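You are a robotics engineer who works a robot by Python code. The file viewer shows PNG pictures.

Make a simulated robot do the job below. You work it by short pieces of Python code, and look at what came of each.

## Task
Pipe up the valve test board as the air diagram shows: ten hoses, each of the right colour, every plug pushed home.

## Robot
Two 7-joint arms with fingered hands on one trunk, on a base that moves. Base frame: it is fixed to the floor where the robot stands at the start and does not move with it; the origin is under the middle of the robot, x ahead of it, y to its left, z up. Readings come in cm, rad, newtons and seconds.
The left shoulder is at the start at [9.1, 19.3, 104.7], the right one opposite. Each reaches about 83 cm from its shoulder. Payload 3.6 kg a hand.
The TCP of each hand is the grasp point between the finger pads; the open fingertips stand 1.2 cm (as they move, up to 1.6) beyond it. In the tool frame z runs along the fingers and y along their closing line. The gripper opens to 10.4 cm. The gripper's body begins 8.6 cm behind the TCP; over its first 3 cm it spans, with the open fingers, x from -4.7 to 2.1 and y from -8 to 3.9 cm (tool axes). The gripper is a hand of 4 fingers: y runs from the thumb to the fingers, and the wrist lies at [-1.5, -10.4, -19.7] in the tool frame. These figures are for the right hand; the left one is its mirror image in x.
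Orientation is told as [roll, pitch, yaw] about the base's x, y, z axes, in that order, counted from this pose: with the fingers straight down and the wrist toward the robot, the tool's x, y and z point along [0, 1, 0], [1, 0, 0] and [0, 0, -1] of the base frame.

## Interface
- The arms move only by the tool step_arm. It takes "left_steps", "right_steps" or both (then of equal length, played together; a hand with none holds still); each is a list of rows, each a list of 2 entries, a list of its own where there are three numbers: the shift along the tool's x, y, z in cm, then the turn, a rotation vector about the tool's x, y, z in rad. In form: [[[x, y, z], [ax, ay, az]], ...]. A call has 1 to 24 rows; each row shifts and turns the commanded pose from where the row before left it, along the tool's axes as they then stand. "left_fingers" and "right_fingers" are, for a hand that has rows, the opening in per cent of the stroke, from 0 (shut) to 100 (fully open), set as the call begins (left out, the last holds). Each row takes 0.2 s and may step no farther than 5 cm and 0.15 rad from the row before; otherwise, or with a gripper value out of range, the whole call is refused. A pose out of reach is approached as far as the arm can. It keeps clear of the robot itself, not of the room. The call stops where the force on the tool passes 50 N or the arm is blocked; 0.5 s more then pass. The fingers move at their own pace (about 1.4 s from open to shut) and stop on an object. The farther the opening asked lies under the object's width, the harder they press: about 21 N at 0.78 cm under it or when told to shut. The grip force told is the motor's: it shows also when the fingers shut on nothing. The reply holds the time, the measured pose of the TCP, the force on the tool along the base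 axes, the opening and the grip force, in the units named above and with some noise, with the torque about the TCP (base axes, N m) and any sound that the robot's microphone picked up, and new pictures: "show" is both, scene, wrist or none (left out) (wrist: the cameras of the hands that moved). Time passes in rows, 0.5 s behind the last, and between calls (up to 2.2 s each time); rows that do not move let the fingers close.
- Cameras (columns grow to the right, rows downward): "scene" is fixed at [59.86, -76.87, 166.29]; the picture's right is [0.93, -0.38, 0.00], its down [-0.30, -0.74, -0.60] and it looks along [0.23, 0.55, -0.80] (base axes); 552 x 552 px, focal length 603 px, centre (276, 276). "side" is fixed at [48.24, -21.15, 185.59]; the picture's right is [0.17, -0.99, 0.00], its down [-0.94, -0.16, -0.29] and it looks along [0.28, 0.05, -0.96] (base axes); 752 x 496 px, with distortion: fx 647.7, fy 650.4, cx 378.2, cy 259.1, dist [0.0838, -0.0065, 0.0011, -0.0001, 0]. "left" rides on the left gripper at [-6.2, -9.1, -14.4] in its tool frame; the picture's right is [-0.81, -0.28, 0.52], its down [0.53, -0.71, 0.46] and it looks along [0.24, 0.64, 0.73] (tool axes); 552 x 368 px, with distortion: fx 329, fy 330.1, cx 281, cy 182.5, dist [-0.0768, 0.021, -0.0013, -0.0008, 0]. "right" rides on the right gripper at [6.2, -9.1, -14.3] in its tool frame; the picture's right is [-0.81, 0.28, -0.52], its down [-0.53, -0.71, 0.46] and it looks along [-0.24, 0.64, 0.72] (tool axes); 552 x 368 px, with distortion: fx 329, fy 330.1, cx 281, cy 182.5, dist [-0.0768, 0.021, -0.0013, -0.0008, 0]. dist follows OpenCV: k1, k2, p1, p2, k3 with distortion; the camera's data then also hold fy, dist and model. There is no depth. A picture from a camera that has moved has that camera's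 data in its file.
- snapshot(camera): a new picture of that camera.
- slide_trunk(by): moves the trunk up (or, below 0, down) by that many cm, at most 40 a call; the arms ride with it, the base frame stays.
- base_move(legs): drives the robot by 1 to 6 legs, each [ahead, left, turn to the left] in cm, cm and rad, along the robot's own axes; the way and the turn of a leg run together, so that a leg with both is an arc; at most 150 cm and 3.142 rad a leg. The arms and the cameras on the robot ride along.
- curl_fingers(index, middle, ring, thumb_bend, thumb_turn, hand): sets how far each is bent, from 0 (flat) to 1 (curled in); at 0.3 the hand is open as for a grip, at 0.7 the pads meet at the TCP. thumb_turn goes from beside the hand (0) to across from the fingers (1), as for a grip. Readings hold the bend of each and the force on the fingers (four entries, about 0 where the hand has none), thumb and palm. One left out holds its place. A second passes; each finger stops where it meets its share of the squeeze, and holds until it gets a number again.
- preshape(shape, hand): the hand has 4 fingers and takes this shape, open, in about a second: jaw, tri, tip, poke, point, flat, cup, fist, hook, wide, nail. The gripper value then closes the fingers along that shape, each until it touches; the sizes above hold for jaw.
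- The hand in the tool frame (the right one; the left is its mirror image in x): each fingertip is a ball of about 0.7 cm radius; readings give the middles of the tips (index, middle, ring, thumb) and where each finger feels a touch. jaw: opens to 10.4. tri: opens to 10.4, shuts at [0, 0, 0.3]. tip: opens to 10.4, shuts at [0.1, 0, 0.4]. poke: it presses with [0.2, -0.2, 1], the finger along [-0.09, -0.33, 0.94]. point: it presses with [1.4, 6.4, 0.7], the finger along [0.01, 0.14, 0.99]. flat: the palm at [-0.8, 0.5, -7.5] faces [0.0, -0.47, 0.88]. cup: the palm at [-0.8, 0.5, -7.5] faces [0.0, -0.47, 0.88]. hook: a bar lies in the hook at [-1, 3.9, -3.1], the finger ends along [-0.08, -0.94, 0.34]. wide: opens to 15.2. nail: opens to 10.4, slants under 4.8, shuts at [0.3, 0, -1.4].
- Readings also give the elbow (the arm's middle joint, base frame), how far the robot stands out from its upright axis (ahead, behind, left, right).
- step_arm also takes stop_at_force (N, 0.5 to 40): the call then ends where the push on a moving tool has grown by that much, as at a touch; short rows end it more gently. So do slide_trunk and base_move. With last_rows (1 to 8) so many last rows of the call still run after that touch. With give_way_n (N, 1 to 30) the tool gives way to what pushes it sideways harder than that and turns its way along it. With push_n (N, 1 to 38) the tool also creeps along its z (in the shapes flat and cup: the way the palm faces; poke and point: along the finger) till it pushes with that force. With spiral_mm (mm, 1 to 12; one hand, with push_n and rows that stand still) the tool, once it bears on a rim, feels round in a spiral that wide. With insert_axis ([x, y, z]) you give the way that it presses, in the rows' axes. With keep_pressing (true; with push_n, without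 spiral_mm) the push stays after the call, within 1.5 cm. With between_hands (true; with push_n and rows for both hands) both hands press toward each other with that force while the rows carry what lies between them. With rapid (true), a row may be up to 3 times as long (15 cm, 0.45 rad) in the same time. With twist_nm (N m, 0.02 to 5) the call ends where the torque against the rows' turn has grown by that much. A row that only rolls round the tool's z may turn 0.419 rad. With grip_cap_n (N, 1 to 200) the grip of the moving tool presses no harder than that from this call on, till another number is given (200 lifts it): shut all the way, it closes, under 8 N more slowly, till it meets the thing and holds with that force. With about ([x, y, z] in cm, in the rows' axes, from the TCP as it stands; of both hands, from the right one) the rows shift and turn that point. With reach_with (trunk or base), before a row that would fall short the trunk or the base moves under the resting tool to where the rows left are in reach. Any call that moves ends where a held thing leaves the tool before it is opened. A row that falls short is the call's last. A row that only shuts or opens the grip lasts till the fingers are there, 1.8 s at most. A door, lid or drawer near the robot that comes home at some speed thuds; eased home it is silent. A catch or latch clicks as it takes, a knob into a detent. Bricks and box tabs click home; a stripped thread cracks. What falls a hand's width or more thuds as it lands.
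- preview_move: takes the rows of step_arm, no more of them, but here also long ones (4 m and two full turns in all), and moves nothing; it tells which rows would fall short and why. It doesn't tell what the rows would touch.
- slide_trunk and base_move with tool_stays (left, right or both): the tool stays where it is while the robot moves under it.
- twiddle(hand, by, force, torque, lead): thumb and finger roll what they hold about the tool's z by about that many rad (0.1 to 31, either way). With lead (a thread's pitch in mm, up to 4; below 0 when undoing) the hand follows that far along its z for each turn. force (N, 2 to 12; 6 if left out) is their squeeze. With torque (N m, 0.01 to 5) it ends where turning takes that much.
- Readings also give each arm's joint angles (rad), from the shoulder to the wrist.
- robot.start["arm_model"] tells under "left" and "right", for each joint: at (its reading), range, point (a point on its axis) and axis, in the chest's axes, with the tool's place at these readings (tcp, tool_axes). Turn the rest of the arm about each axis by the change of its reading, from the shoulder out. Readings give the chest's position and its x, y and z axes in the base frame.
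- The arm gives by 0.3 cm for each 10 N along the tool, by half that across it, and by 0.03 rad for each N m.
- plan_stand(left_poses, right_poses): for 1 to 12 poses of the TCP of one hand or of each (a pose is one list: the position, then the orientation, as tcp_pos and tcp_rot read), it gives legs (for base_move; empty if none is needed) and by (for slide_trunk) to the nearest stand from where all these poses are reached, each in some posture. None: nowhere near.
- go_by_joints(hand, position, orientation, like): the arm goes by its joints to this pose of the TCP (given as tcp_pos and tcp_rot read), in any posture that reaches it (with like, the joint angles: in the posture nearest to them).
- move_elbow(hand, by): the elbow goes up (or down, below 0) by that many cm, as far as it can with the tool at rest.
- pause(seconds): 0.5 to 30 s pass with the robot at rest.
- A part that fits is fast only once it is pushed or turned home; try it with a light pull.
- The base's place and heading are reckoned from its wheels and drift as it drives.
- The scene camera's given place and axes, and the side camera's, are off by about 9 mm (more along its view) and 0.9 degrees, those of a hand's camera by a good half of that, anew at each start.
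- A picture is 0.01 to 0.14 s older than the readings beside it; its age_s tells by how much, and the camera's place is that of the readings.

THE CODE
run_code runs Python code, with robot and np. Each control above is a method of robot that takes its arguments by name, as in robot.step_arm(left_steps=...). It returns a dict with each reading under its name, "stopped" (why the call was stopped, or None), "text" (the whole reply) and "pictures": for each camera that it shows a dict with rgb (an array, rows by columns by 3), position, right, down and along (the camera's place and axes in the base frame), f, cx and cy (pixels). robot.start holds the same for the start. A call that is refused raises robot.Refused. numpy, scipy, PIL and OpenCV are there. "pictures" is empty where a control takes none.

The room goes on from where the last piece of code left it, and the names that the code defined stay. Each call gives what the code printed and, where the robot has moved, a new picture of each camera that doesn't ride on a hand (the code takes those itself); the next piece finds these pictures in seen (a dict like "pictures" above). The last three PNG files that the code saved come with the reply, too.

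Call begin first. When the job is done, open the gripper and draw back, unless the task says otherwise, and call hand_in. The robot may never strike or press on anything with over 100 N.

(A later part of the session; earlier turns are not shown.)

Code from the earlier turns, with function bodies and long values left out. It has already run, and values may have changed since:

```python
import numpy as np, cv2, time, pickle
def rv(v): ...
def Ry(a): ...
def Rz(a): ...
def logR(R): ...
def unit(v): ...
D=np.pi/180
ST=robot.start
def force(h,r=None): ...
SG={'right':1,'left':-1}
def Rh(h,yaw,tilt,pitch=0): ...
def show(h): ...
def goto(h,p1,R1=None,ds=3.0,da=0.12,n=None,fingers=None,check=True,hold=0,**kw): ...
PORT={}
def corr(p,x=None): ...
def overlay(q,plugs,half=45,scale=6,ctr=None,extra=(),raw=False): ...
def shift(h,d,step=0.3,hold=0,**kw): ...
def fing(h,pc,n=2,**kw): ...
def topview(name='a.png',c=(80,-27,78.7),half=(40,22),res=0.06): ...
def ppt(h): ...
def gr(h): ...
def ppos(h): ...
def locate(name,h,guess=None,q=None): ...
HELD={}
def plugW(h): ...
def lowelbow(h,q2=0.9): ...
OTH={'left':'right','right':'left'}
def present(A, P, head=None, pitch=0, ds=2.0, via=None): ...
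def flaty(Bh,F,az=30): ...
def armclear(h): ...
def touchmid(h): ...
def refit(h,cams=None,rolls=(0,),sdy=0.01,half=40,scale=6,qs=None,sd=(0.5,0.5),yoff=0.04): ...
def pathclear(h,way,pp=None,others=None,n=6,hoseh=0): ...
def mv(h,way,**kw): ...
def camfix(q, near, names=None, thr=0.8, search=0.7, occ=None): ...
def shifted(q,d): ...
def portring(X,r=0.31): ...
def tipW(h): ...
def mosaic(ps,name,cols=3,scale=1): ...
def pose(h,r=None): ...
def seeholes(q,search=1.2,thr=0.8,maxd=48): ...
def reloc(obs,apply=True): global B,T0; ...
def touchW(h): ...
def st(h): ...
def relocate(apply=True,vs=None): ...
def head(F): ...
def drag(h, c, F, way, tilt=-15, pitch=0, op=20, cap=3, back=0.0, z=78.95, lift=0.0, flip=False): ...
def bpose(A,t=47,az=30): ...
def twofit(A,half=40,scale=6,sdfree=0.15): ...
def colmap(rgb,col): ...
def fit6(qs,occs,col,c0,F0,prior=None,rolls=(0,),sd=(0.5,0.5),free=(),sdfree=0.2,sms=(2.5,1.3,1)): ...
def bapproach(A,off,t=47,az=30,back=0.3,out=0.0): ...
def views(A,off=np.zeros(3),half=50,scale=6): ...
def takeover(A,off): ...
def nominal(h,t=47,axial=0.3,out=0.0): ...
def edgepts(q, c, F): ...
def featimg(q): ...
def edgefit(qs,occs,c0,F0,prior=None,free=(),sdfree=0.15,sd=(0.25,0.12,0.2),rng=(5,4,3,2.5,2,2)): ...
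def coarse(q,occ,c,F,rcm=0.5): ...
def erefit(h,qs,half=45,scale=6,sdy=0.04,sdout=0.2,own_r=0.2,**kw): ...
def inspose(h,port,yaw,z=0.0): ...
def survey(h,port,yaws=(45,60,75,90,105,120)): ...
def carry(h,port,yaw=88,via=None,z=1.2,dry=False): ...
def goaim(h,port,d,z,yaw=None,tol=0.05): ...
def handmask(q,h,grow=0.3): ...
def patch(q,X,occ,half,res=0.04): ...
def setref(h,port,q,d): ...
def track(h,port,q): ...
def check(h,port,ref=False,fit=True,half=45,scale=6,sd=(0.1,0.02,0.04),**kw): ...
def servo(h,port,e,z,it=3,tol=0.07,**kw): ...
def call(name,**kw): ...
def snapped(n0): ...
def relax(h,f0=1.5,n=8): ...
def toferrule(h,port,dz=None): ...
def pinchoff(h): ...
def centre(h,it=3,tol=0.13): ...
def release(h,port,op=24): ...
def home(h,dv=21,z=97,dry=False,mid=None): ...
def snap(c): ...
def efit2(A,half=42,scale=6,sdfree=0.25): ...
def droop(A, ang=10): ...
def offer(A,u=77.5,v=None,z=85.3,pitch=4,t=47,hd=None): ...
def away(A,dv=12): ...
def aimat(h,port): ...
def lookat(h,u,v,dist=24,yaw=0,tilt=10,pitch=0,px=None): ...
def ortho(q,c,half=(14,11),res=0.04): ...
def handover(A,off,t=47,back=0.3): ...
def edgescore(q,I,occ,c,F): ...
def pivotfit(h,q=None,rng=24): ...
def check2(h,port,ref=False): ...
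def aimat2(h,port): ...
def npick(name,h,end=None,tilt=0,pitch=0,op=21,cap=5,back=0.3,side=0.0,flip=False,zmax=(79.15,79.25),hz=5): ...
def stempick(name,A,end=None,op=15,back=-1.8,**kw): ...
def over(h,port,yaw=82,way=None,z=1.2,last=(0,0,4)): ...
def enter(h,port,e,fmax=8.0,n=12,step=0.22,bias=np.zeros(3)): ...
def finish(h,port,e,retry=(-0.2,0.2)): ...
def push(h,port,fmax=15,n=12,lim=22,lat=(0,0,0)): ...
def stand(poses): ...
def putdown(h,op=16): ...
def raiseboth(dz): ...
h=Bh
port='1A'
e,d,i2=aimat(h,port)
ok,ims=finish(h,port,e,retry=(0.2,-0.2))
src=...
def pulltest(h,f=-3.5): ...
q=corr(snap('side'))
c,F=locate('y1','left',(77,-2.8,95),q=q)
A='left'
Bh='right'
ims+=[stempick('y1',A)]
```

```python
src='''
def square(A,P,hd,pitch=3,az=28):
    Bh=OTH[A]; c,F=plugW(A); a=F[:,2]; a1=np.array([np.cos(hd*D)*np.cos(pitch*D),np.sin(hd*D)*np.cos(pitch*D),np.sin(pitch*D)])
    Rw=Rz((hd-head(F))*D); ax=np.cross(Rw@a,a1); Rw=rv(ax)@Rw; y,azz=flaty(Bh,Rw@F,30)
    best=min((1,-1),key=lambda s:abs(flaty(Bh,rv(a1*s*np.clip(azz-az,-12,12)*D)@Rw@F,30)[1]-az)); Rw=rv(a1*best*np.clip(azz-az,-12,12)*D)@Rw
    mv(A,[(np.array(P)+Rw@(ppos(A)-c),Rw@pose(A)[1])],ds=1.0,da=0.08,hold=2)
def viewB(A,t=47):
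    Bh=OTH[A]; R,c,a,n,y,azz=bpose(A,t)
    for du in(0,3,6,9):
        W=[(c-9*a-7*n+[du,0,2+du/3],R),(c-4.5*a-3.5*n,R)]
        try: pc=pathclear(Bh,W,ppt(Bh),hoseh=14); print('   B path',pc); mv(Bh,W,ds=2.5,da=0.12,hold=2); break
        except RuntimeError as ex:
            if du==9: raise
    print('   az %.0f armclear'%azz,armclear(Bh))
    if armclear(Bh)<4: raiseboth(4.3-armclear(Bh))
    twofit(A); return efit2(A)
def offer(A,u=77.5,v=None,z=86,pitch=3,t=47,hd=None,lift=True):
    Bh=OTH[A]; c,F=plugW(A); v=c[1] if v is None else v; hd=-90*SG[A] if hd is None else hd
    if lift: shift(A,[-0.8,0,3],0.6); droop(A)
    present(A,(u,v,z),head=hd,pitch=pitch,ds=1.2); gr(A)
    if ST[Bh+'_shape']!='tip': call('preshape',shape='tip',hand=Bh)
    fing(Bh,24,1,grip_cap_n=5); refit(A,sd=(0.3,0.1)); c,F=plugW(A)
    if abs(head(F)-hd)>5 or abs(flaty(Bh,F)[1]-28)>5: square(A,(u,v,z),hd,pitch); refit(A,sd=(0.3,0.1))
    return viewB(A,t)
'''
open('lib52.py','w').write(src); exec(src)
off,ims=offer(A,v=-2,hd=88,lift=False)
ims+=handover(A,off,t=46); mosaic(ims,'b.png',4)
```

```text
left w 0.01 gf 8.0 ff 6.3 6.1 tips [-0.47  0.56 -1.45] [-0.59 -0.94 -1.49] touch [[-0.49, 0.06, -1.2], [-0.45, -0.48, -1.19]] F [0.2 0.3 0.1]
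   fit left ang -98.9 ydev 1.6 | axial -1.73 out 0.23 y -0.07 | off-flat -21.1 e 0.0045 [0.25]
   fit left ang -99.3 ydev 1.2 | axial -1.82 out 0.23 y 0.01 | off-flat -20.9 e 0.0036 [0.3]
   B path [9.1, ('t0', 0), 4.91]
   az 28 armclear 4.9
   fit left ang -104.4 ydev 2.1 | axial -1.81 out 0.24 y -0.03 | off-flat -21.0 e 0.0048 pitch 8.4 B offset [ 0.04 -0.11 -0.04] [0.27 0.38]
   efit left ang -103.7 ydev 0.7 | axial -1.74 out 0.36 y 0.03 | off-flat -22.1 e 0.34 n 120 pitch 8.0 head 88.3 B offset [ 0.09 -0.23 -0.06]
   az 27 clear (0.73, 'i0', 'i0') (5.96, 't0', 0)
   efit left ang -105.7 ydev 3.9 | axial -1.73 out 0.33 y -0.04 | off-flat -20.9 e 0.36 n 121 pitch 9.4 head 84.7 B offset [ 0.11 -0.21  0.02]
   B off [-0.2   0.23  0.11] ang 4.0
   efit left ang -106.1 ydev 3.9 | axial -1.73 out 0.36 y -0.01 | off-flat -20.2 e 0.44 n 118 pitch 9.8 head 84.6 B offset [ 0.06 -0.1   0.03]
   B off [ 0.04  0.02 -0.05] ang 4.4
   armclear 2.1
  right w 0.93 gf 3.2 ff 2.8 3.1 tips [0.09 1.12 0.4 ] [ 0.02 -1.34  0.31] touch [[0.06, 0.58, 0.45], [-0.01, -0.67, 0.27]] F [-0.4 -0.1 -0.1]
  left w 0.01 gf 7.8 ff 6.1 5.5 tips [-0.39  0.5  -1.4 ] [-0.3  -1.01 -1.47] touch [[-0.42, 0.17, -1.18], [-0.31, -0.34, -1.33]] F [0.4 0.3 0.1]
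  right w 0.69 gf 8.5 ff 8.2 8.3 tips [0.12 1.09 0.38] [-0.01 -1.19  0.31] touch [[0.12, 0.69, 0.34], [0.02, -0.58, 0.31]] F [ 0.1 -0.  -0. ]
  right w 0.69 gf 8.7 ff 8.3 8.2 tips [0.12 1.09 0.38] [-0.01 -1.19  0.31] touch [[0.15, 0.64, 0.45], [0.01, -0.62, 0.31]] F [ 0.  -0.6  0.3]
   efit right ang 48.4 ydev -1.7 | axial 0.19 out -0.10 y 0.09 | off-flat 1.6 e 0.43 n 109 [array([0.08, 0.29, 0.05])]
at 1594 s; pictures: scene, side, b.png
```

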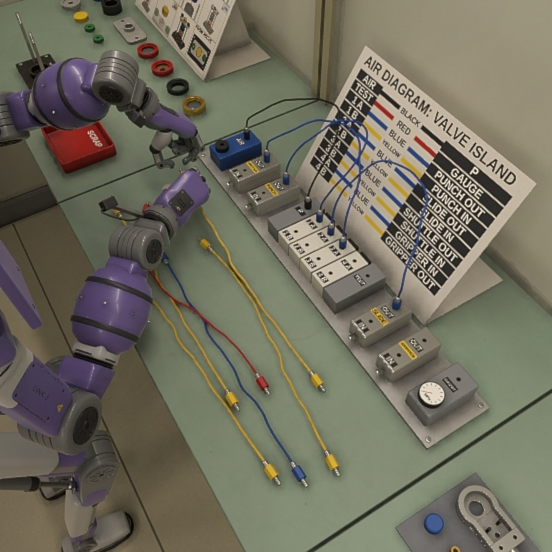

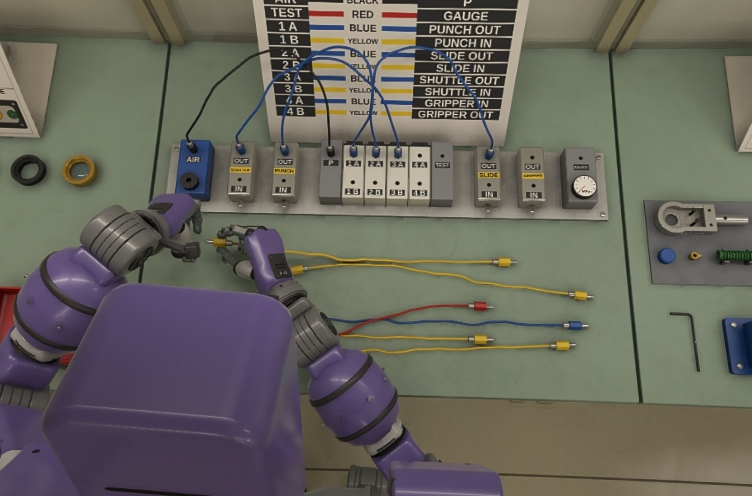

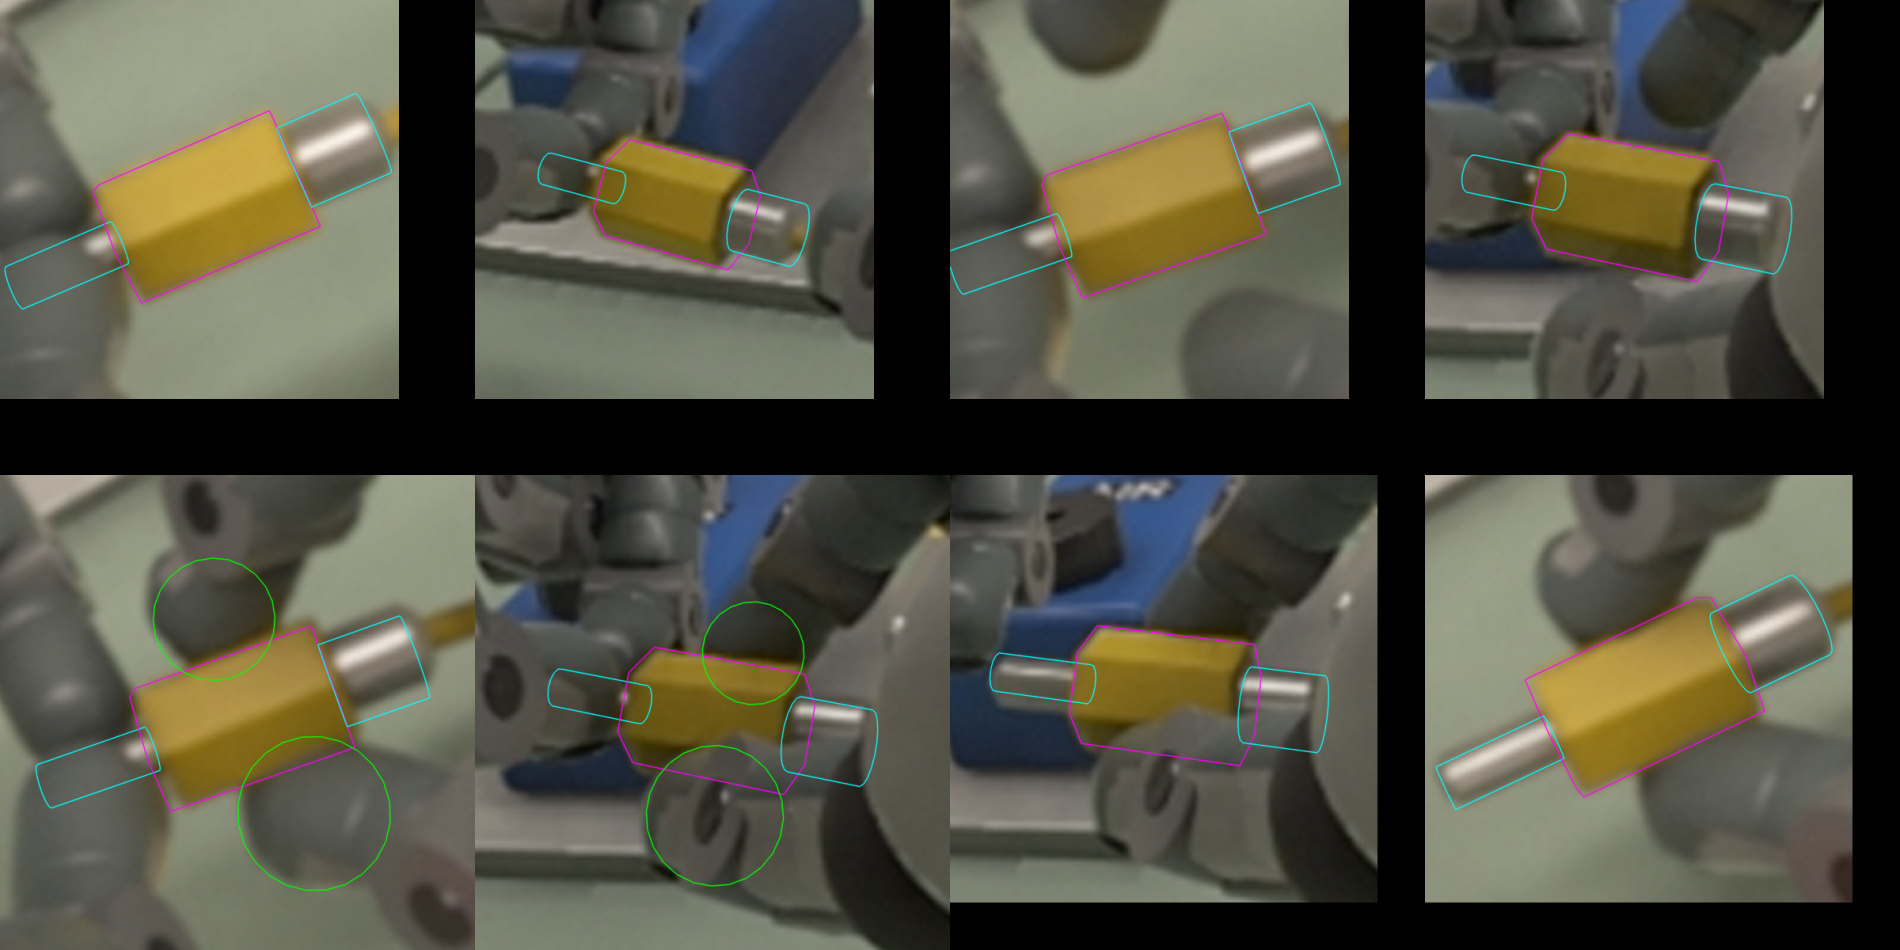

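```python
away(A)
h=Bh; port='PUi'; survey(h,port,(75,85))
ims=over(h,port,80,[((82,-3,91),0.35),((87.5,-6,93),0.85)],last=(-0.5,0,2.5))
e,d,i2=aimat(h,port); ims+=i2
mosaic(ims,'a.png',3)
```

```text
75 (0.8, 't0', 1) (1.72, 't1', 1) (1.72, 't1', 1) [ 1.59  0.4  -1.4   1.73  0.28 -0.9  -0.04] [ 1.67  0.41 -1.5   1.73  0.28 -0.88  0.06]
85 (0.8, 't0', 1) (1.72, 't1', 1) (1.72, 't1', 1) [ 1.71  0.47 -1.54  1.72  0.43 -0.67 -0.11] [ 1.68  0.47 -1.49  1.72  0.45 -0.68 -0.16]
   path [2.8, ('t0', 1), 15.51]
  right w 0.76 gf 8.6 ff 8.9 8.9 tips [0.12 1.09 0.38] [-0.01 -1.19  0.31] touch [[0.1, 0.61, 0.45], [-0.01, -0.75, 0.27]] F [-0.1  0.2 -0.2]
right pos [ 89.49 -11.11  86.75] tilt,pitch,yaw [-48.6  -1.7  79.5] F [-0.1  0.2 -0.2] w 0.76 gf 8.6 q [ 1.59  0.43 -1.36  1.75  0.38 -0.84 -0.17]
   pivot [(0.451, np.float64(2.0), 0.1, 0), (0.444, np.float64(0.0), 0.1, 0), (0.439, np.float64(2.0), 0, 0)]
   efit right ang 50.4 ydev -2.0 | axial 0.21 out -0.10 y 0.04 | off-flat -1.9 e 0.57 n 54 []
   efit right ang 51.5 ydev -2.8 | axial 0.20 out -0.08 y 0.04 | off-flat -2.3 e 0.48 n 55 []
   cam shift [ 0.    0.02 -0.07] ['SHi', 'PUi'] tip-port [-0.21 -0.32  1.34] axis [-0.052 -0.011 -0.999]
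   efit right ang 51.2 ydev -3.1 | axial 0.19 out -0.06 y 0.06 | off-flat -3.2 e 0.54 n 55 []
   cam shift [0.01 0.03 0.04] 0.96 tip-port [-0.22 -0.27  1.32] axis [-0.    -0.005 -1.   ]
   efit right ang 50.5 ydev -4.4 | axial 0.20 out -0.04 y -0.01 | off-flat -3.5 e 0.52 n 55 []
   cam shift [ 0.01 -0.04 -0.02] 0.96 tip-port [ 0.06 -0.02  0.25] axis [ 0.005 -0.03  -1.   ]
at 1605 s; pictures: scene, side, a.png
```

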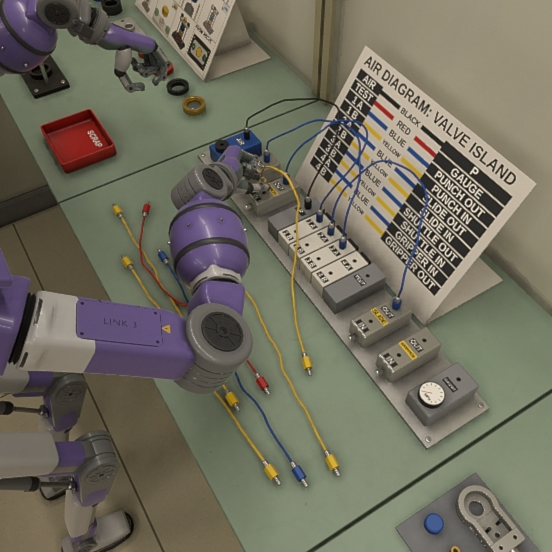

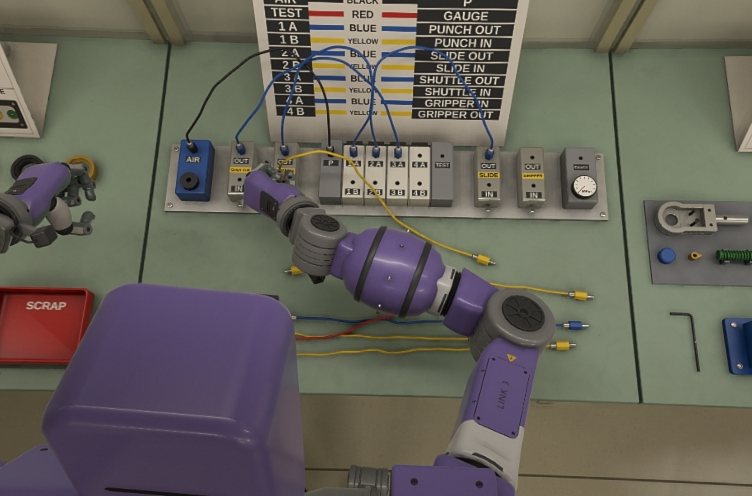

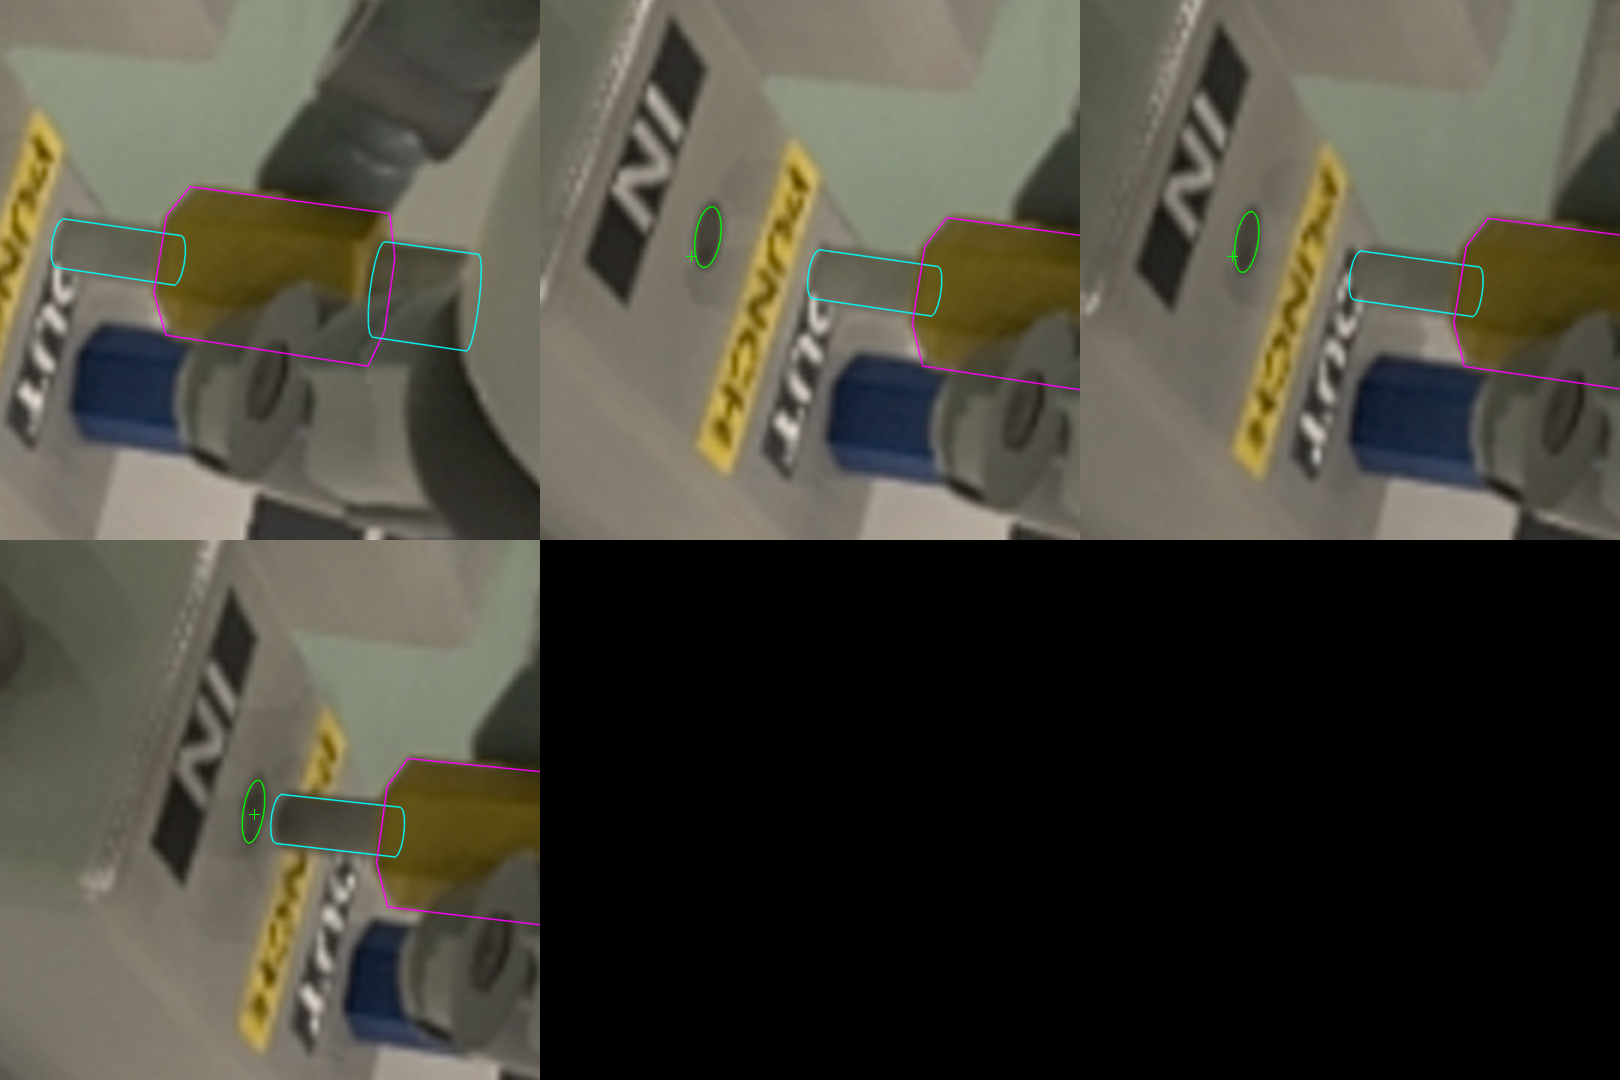

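```python
ok,ims=finish(h,port,e); print(ok)
if ok:
    ims.append(release(h,port,op=19)); home('right',dv=38,z=93,mid=(78,-28,99))
    q=topview('b.png',c=(84,-25,78.7),half=(32,17),res=0.04)
mosaic(ims,'a.png',3)
```

```text
tip [ 0.06 -0.05  0.06] F [-0.2  0.6  0.1] w 0.8 0.96
   tip [ 0.01 -0.03  0.01] F [-0.6  0.1  1.4] w 0.8 0.96
   tip [-0.05  0.02 -0.05] F [-0.7 -0.4  5.5] w 0.83 0.95
   rim; retry -0.2
   efit right ang 51.1 ydev -2.1 | axial 0.19 out -0.05 y 0.15 | off-flat -4.0 e 0.50 n 55 []
   cam shift [-0.03  0.01 -0.06] 0.96 tip-port [0.08 0.14 0.54] axis [ 0.005  0.012 -1.   ]
   efit right ang 51.3 ydev -1.5 | axial 0.24 out -0.03 y 0.10 | off-flat -4.5 e 0.57 n 55 []
   cam shift [-0.01  0.01 -0.02] 0.97 tip-port [-0.03 -0.02  0.23] axis [ 0.003  0.023 -1.   ]
   tip [-0.3  -0.01  0.03] F [-0.3  0.1  0. ] w 0.9 0.95
   tip [-0.28 -0.   -0.16] F [0.1 0.5 1. ] w 0.91 0.96
   tip [-0.3   0.05 -0.34] F [-0.2  0.1  2.9] w 0.9 0.95
   tip [-0.35  0.06 -0.42] F [0.4 0.9 4.7] w 0.91 0.96
   tip [-0.39  0.13 -0.5 ] F [0.2 0.4 6.3] w 0.91 0.95
   tip [-0.28  0.12 -0.74] F [1.5 0.2 7. ] w 0.85 0.94
   tip [-0.18  0.14 -0.83] F [ 0.6 -0.6  9.4] w 0.85 0.94
   pp [ 89.46 -10.92  85.6 ] F [0.1 0.5 1. ] w 0.37 ff 5.1 4.5 touch [ 89.57 -10.34  85.37] [ 89.36 -11.5   85.43]
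   pinch off [ 0.01 -0.   -0.  ] span 1.18
   pp [ 89.65 -10.61  85.34] F [0.  1.1 5.5] w 0.29 ff 9.8 9.8 touch [ 89.76 -10.11  85.13] [ 89.63 -11.07  85.12]
   pp [ 89.6  -10.68  85.45] F [-0.3  0.7  8. ] w 0.29 ff 10.8 10.2 touch [ 89.82 -10.24  85.18] [ 89.59 -11.22  85.31]
   pp [ 89.74 -10.66  85.33] F [ 0.  -0.9 10.5] w 0.15 ff 10.2 11.9 touch [ 89.9  -10.04  85.08] [ 89.65 -11.21  85.06]
  [ heard: snap ]
   pp [ 89.7  -10.76  84.91] F [ 0.2 -0.2  9.2] w 0.31 ff 10.0 10.9 touch [ 89.91 -10.12  84.71] [ 89.56 -11.21  84.63]
   pp [ 89.78 -10.8   84.82] F [-0.4 -1.1 12. ] w 0.31 ff 10.1 12.6 touch [ 89.85 -10.14  84.51] [ 89.61 -11.29  84.51]
   pp [ 89.75 -10.82  84.77] F [ 0.7 -1.  15. ] w 0.31 ff 12.3 12.9 touch [ 89.9  -10.16  84.53] [ 89.62 -11.31  84.62]
True
   pull -0.0 N z 85.82
right pos [ 82.9  -10.    92.69] tilt,pitch,yaw [-51.9  -3.1  80. ] F [-0.  -0.2 -0.1] w 2.13 gf 0.0 q [ 1.56  0.46 -1.3   2.08  0.28 -1.12 -0.09]
  ! right q2 1.44
right pos [ 79.9  -53.44  93.16] tilt,pitch,yaw [15.2  0.2 -0.1] F [0.8 0.4 0. ] w 2.13 gf 0.0 q [ 0.81  1.08  0.06  1.81  1.25 -1.32  0.3 ]
at 1659 s; pictures: scene, side, b.png, a.png
```

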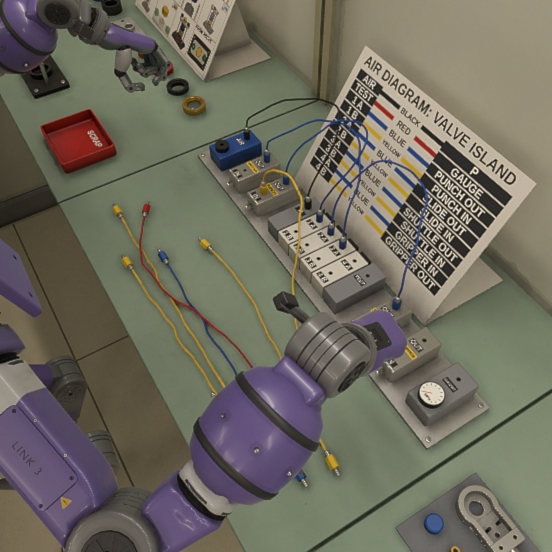

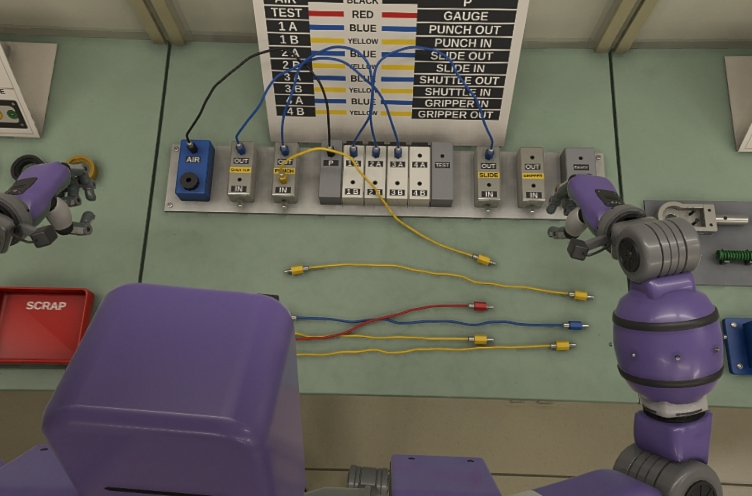

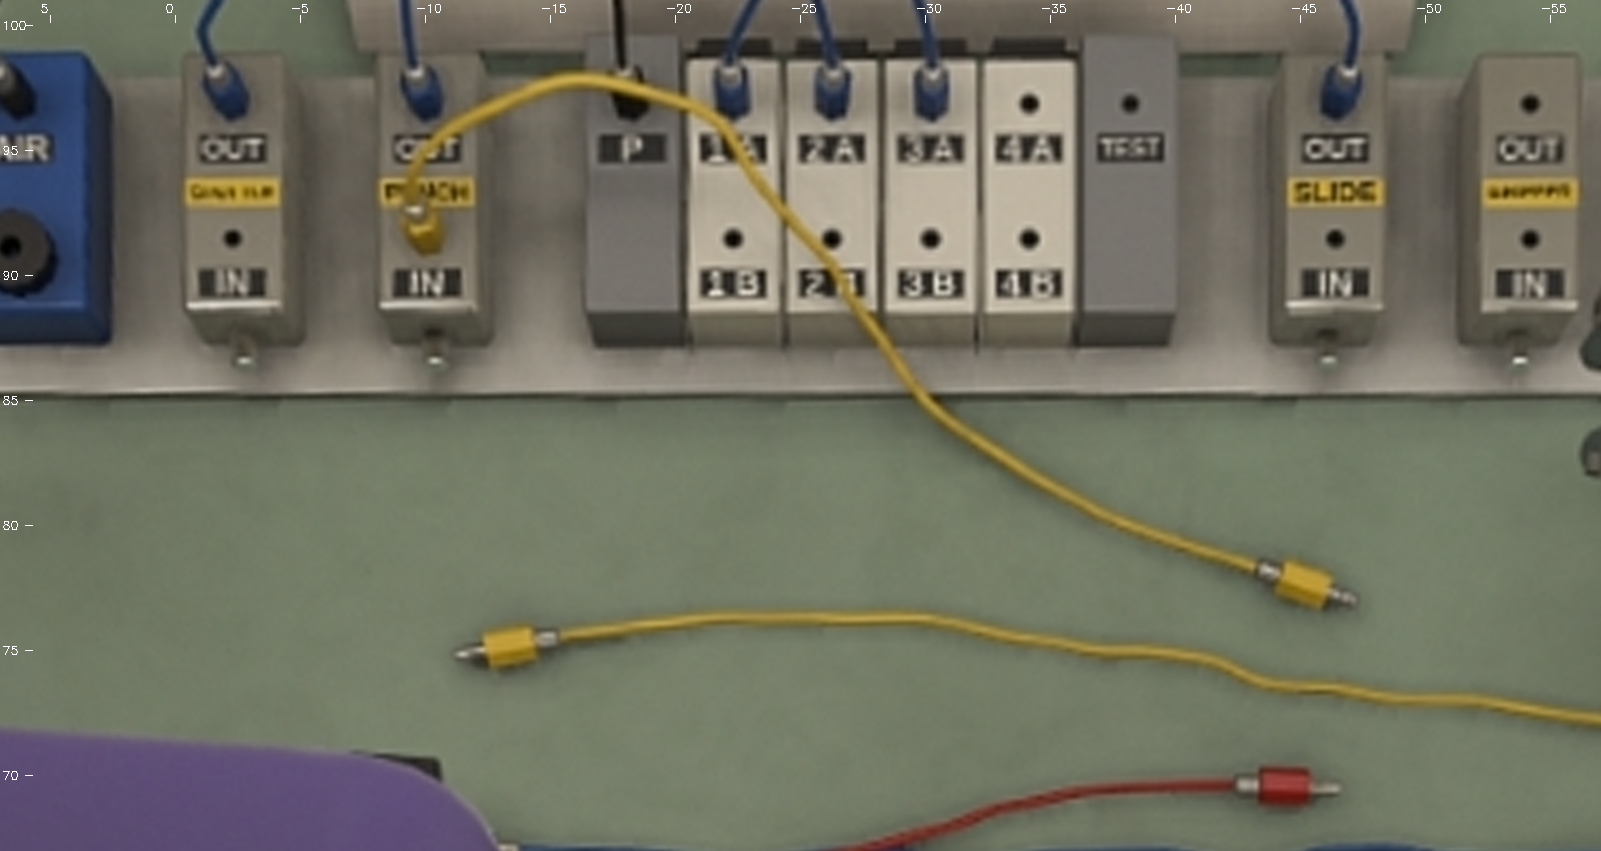

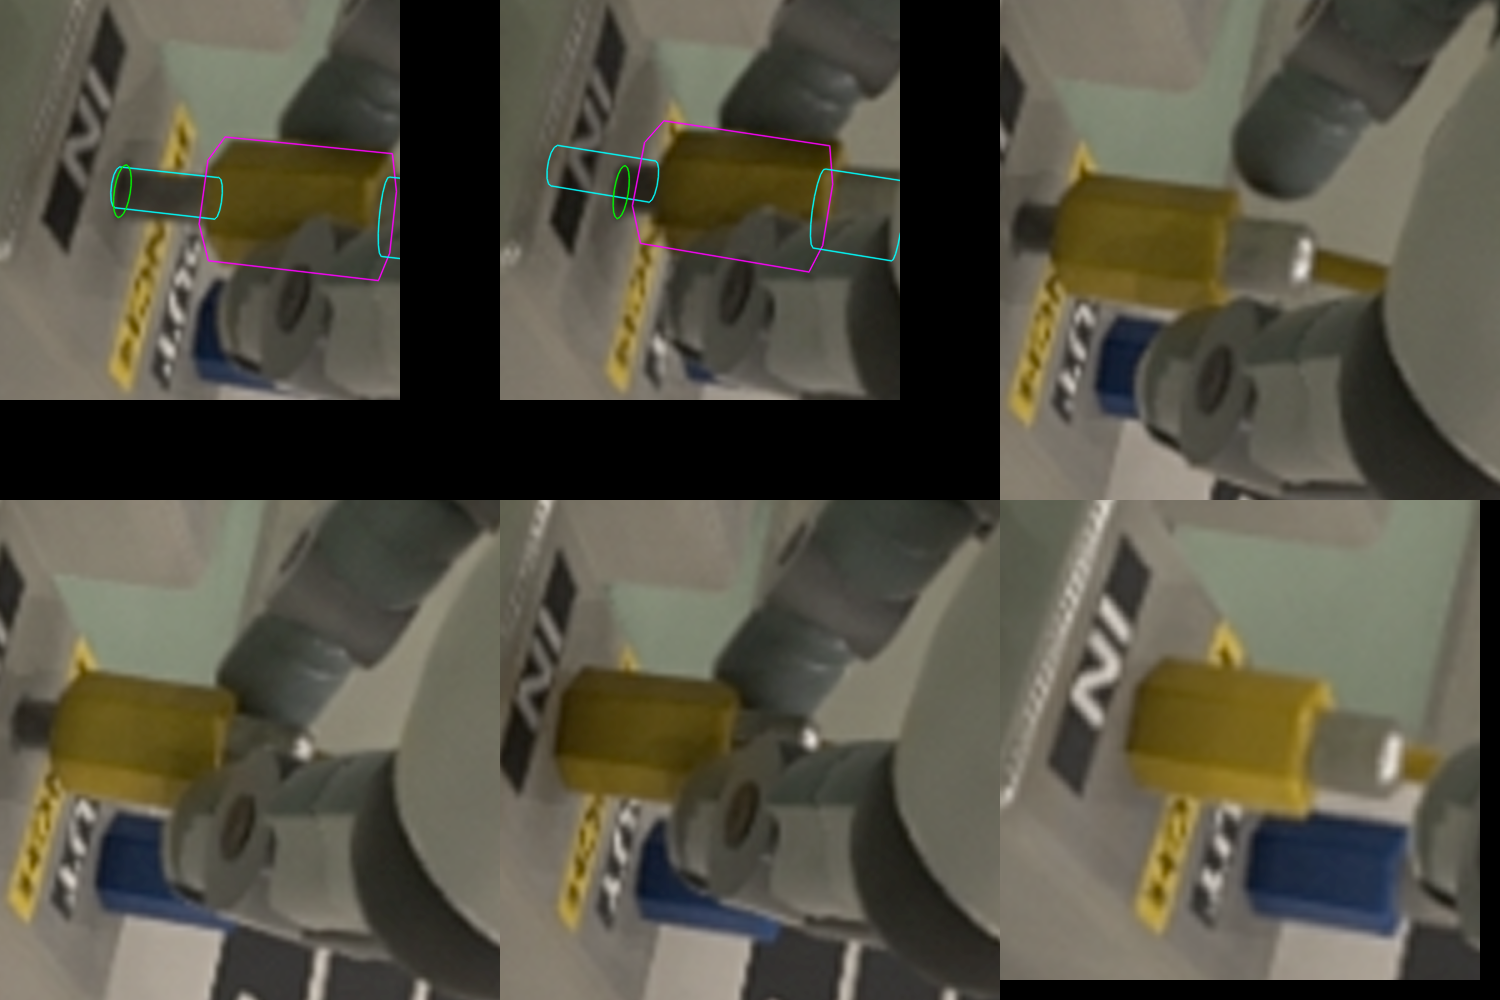

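```python
src='''
def over(h,port,yaw=82,way=None,z=1.2,last=(0,0,4)):
    H=HELD[h]; p,R=inspose(h,port,yaw,z); pp=ppt(h); P=p+R@pp; R0_=pose(h)[1]; w=logR(R0_.T@R); H.setdefault('ref',(H['cl'].copy(),H['Fl'].copy()))
    W=[(np.array(X,float),R0_@rv(w*s)) for X,s in way]+[(P+last,R),(P,R)]
    print('   path',pathclear(h,W,pp,hoseh=9)); mv(h,W,ds=1.3,da=0.08,hold=2); gr(h); show(h)
    q=corr(snap(h)); ims=pivotfit(h,q,rng=16); ang=lambda F:np.arctan2(abs(F[0,2]),F[2,2])/D; dl=ang(H['Fl'])-ang(H['ref'][1])
    keep=np.sign(dl)*max(0.3*abs(dl),abs(dl)-3); Rr=Ry(SG[h]*(keep-dl)*D); Pm=touchmid(h); H['cl']=Pm+Rr@(H['cl']-Pm); H['Fl']=Rr@H['Fl']; print('   pivoted %.1f, kept %.1f'%(dl,keep))
    return ims
def check(h,port,ref=False,fit=True,half=45,scale=6,sd=None,**kw):
    q=corr(snap(h)); X=PORT[port]; H=HELD[h]
    if fit:
        a0=H['Fl'][:,2].copy(); erefit(h,[q],sd=(0.1,0.025,0.04),sdout=0.06,**kw)
        # keep the pivot angle: slide the tip along the line of sight instead
        tp,tR=pose(h); a1=H['Fl'][:,2]; los=unit(tR.T@(tipW(h)-q['position'])); ang=lambda a:np.arctan2(abs(a[0]),a[2])
        s=min(np.linspace(-0.15,0.15,61),key=lambda s:abs(ang(unit(a1+s*(los-(los@a1)*a1)))-ang(a0))); a2=unit(a1+s*(los-(los@a1)*a1)); H['Fl']=rv(np.cross(a1,a2))@H['Fl']
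    if ref:
        d,used=camfix(q,X,occ=handmask(q,h)); setref(h,port,q,d); info=used
        if port not in used: print('   ! port not seen')
    else:
        d,info=track(h,port,q); info=round(info,2)
        if d is None or info<0.6: print('   ! no track',info); d=np.zeros(3)
    c,F=plugW(h); tip=tipW(h)+d; print('   cam shift',d.round(2),info,'tip-port',(tip-X).round(2),'axis',F[:,2].round(3))
    return tip-X,d,overlay(shifted(q,d),[(c+d,F)],half,scale,ctr=tip,extra=[portring(X),np.array([[tip[0],tip[1],X[2]]])])
'''
open('lib53.py','w').write(src); exec(src)
c,F=locate('y1','right',(77.6,-45.1,-107),q=q); ims=[overlay(q,[(c,F)],40,6)]
A='right'; Bh='left'
goto('left',[80,-5,95],Rh('left',0,20,0))
ims+=[stempick('y1',A)]
off,i2=offer(A,v=-39,hd=-96); ims+=i2
ims+=handover(A,off,t=45)[-2:]; mosaic(ims,'b.png',3)
```

```text
y1 right [ 77.7  -45.08  78.64] heading -108.1 e 0.17
  goto left off by 0.35 cm 0.005 rad
   pick clearance 4.50
   own-cam offset [-0.03 -0.06  0.  ] dhead -1.0 e 0.18
   touch tips z [78.74 78.9 ] mid off [0.1  0.1  0.18]
   shut tips z [78.81 78.91]
  right w 0.19 gf 5.5 ff 3.7 3.8 tips [ 0.42  0.62 -1.46] [ 0.28 -1.02 -1.61] touch [[0.44, 0.14, -1.32], [0.31, -0.56, -1.43]] F [ 0.8 -0.3 -0.3]
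  right w 0.05 gf 7.8 ff 6.3 6.3 tips [ 0.54  0.48 -1.21] [ 0.09 -1.08 -1.63] touch [[0.4, 0.14, -1.35], [0.3, -0.53, -1.46]] F [-0.2 -0.2 -0.3]
  right w 0.02 gf 8.0 ff 6.1 6.5 tips [ 0.45  0.5  -1.44] [ 0.33 -1.06 -1.55] touch [[0.39, 0.05, -1.29], [0.28, -0.46, -1.34]] F [-0.   0.8 -0. ]
   fit right ang -102.0 ydev 2.2 | axial -1.72 out 0.18 y -0.01 | off-flat -26.1 e 0.0076 [0.27]
   B path [6.56, ('i2', 35), 4.97]
   az 26 armclear 4.2
   fit right ang -103.6 ydev 2.8 | axial -1.67 out 0.22 y -0.06 | off-flat -25.5 e 0.0073 pitch 6.7 B offset [0.05 0.04 0.03] [0.25 0.62]
   efit right ang -102.7 ydev 2.6 | axial -1.63 out 0.25 y -0.06 | off-flat -28.1 e 0.40 n 119 pitch 5.8 head -93.6 B offset [ 0.11  0.17 -0.03]
   az 28 clear (0.67, 'i0', 'i0') (6.29, 't0', 0)
   efit right ang -104.2 ydev 1.2 | axial -1.65 out 0.26 y -0.03 | off-flat -27.2 e 0.38 n 111 pitch 7.3 head -95.1 B offset [0.02 0.01 0.03]
   B off [ 0.02 -0.18 -0.07] ang 2.3
   efit right ang -104.2 ydev 1.4 | axial -1.65 out 0.27 y -0.02 | off-flat -26.7 e 0.30 n 110 pitch 7.4 head -94.9 B offset [0.05 0.06 0.03]
   B off [0.13 0.03 0.05] ang 2.5
   armclear 2.3
  left w 0.97 gf 2.7 ff 2.6 3.2 tips [-0.09  1.19  0.4 ] [-0.01 -1.17  0.39] touch [[-0.03, 0.75, 0.4], [0.01, -0.6, 0.25]] F [-0.5  0.1 -0.1]
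  right w 0.11 gf 8.0 ff 6.4 5.9 tips [ 0.45  0.5  -1.44] [ 0.33 -0.97 -1.62] touch [[0.34, 0.14, -1.32], [0.31, -0.51, -1.43]] F [ 0.2 -0.3 -0.3]
  left w 0.90 gf 9.0 ff 8.3 8.5 tips [-0.16  1.18  0.32] [-0.1  -1.12  0.3 ] touch [[-0.08, 0.8, 0.38], [-0.05, -0.5, 0.3]] F [-0.4 -0.1  0. ]
  left w 0.90 gf 8.8 ff 8.2 8.3 tips [-0.16  1.18  0.32] [-0.1  -1.12  0.3 ] touch [[-0.08, 0.79, 0.35], [-0.12, -0.5, 0.34]] F [ 0.1 -1.1 -0.6]
   efit left ang 47.1 ydev -2.2 | axial 0.19 out 0.02 y 0.09 | off-flat 2.9 e 0.37 n 114 [array([ 0.07, -0.14,  0.06])]
at 1697 s; pictures: scene, side, b.png
```

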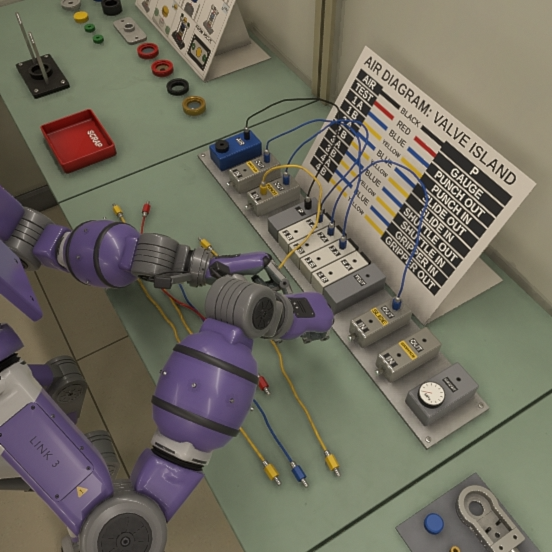

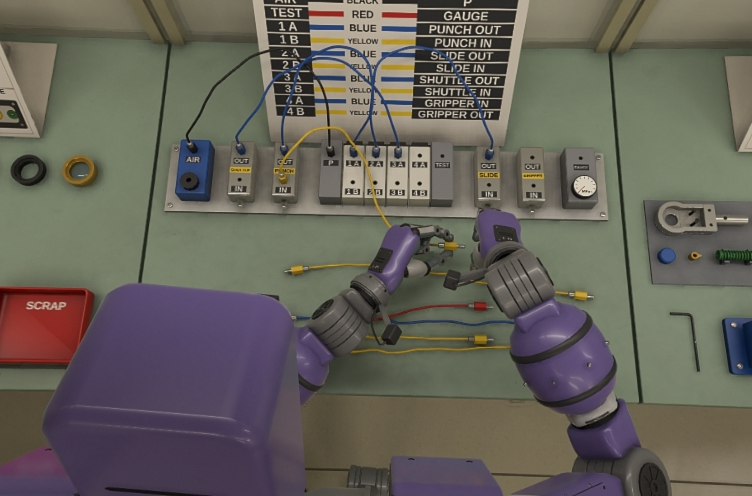

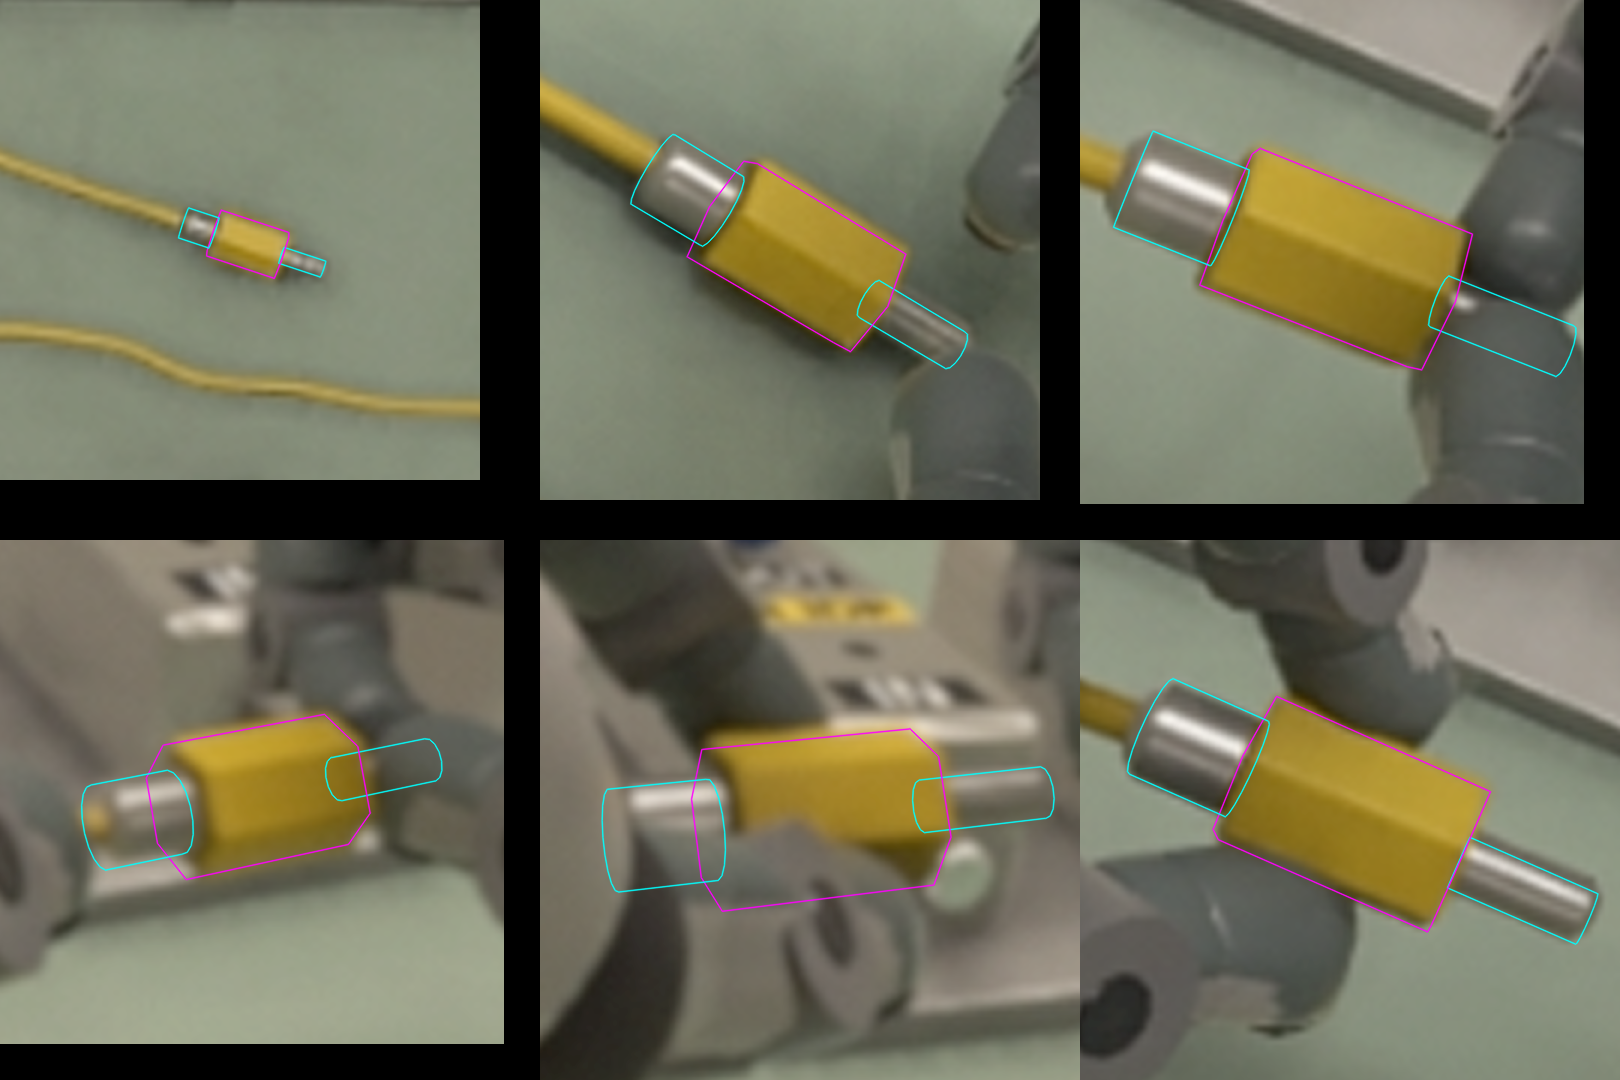

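```python
away(A)
h=Bh; port='1B'; survey(h,port,(75,85))
ims=over(h,port,80,[((82,-37,95),0.3),((87,-33,101),0.75),((90.5,-24,100),1)],last=(0.5,0,4))
e,d,i2=aimat(h,port); ims+=i2
mosaic(ims,'a.png',3)
```

```text
75 (0.83, 't0', 1) (1.76, 't1', 1) (1.76, 't1', 1) [ 1.73  0.37 -1.57  1.7   0.3  -0.88  0.16] [ 1.67  0.37 -1.5   1.7   0.29 -0.89  0.09]
85 (0.83, 't0', 1) (1.76, 't1', 1) (1.76, 't1', 1) [ 1.85  0.43 -1.7   1.69  0.4  -0.64  0.1 ] [ 1.68  0.43 -1.49  1.69  0.45 -0.7  -0.13]
   path [2.83, ('t0', 1), 16.54]
  left w 1.04 gf 9.2 ff 8.7 8.7 tips [-0.16  1.18  0.32] [-0.08 -1.09  0.33] touch [[-0.06, 0.75, 0.31], [-0.02, -0.62, 0.23]] F [-0.2 -0.4 -0.2]
left pos [ 89.88 -22.37  86.56] tilt,pitch,yaw [ 47.2  -2.1 -79.9] F [-0.2 -0.4 -0.2] w 1.04 gf 9.2 q [ 1.68  0.4  -1.46  1.71  0.39 -0.83 -0.05]
   pivot [(0.498, np.float64(-2.0), 0.1, -0.075), (0.491, np.float64(-6.0), 0.1, 0), (0.49, np.float64(-4.0), 0.1, 0)]
   efit left ang 44.4 ydev -3.7 | axial 0.18 out 0.00 y 0.05 | off-flat 3.6 e 0.50 n 49 []
   pivoted -2.7, kept -0.8
   efit left ang 45.5 ydev -5.2 | axial 0.15 out -0.05 y 0.07 | off-flat 4.2 e 0.35 n 52 []
   cam shift [-0.1  -0.06 -0.04] ['1B', '2B', '3B', '4A', '4B'] tip-port [0.11 0.07 1.16] axis [ 0.006  0.063 -0.998]
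   efit left ang 46.2 ydev -6.1 | axial 0.15 out -0.07 y 0.06 | off-flat 4.3 e 0.45 n 51 []
   cam shift [-0.09 -0.07 -0.1 ] 0.96 tip-port [0.03 0.15 1.27] axis [-0.003  0.009 -1.   ]
   efit left ang 45.5 ydev -6.3 | axial 0.13 out -0.06 y 0.06 | off-flat 5.1 e 0.32 n 53 []
   cam shift [-0.02 -0.   -0.04] 0.97 tip-port [0.12 0.04 0.21] axis [-0.004  0.022 -1.   ]
   efit left ang 45.9 ydev -6.7 | axial 0.14 out -0.05 y 0.06 | off-flat 5.3 e 0.39 n 52 []
   cam shift [-0.1  -0.08 -0.13] 0.97 tip-port [ 0.06 -0.07  0.29] axis [-0.004  0.023 -1.   ]
at 1713 s; pictures: scene, side, a.png
```

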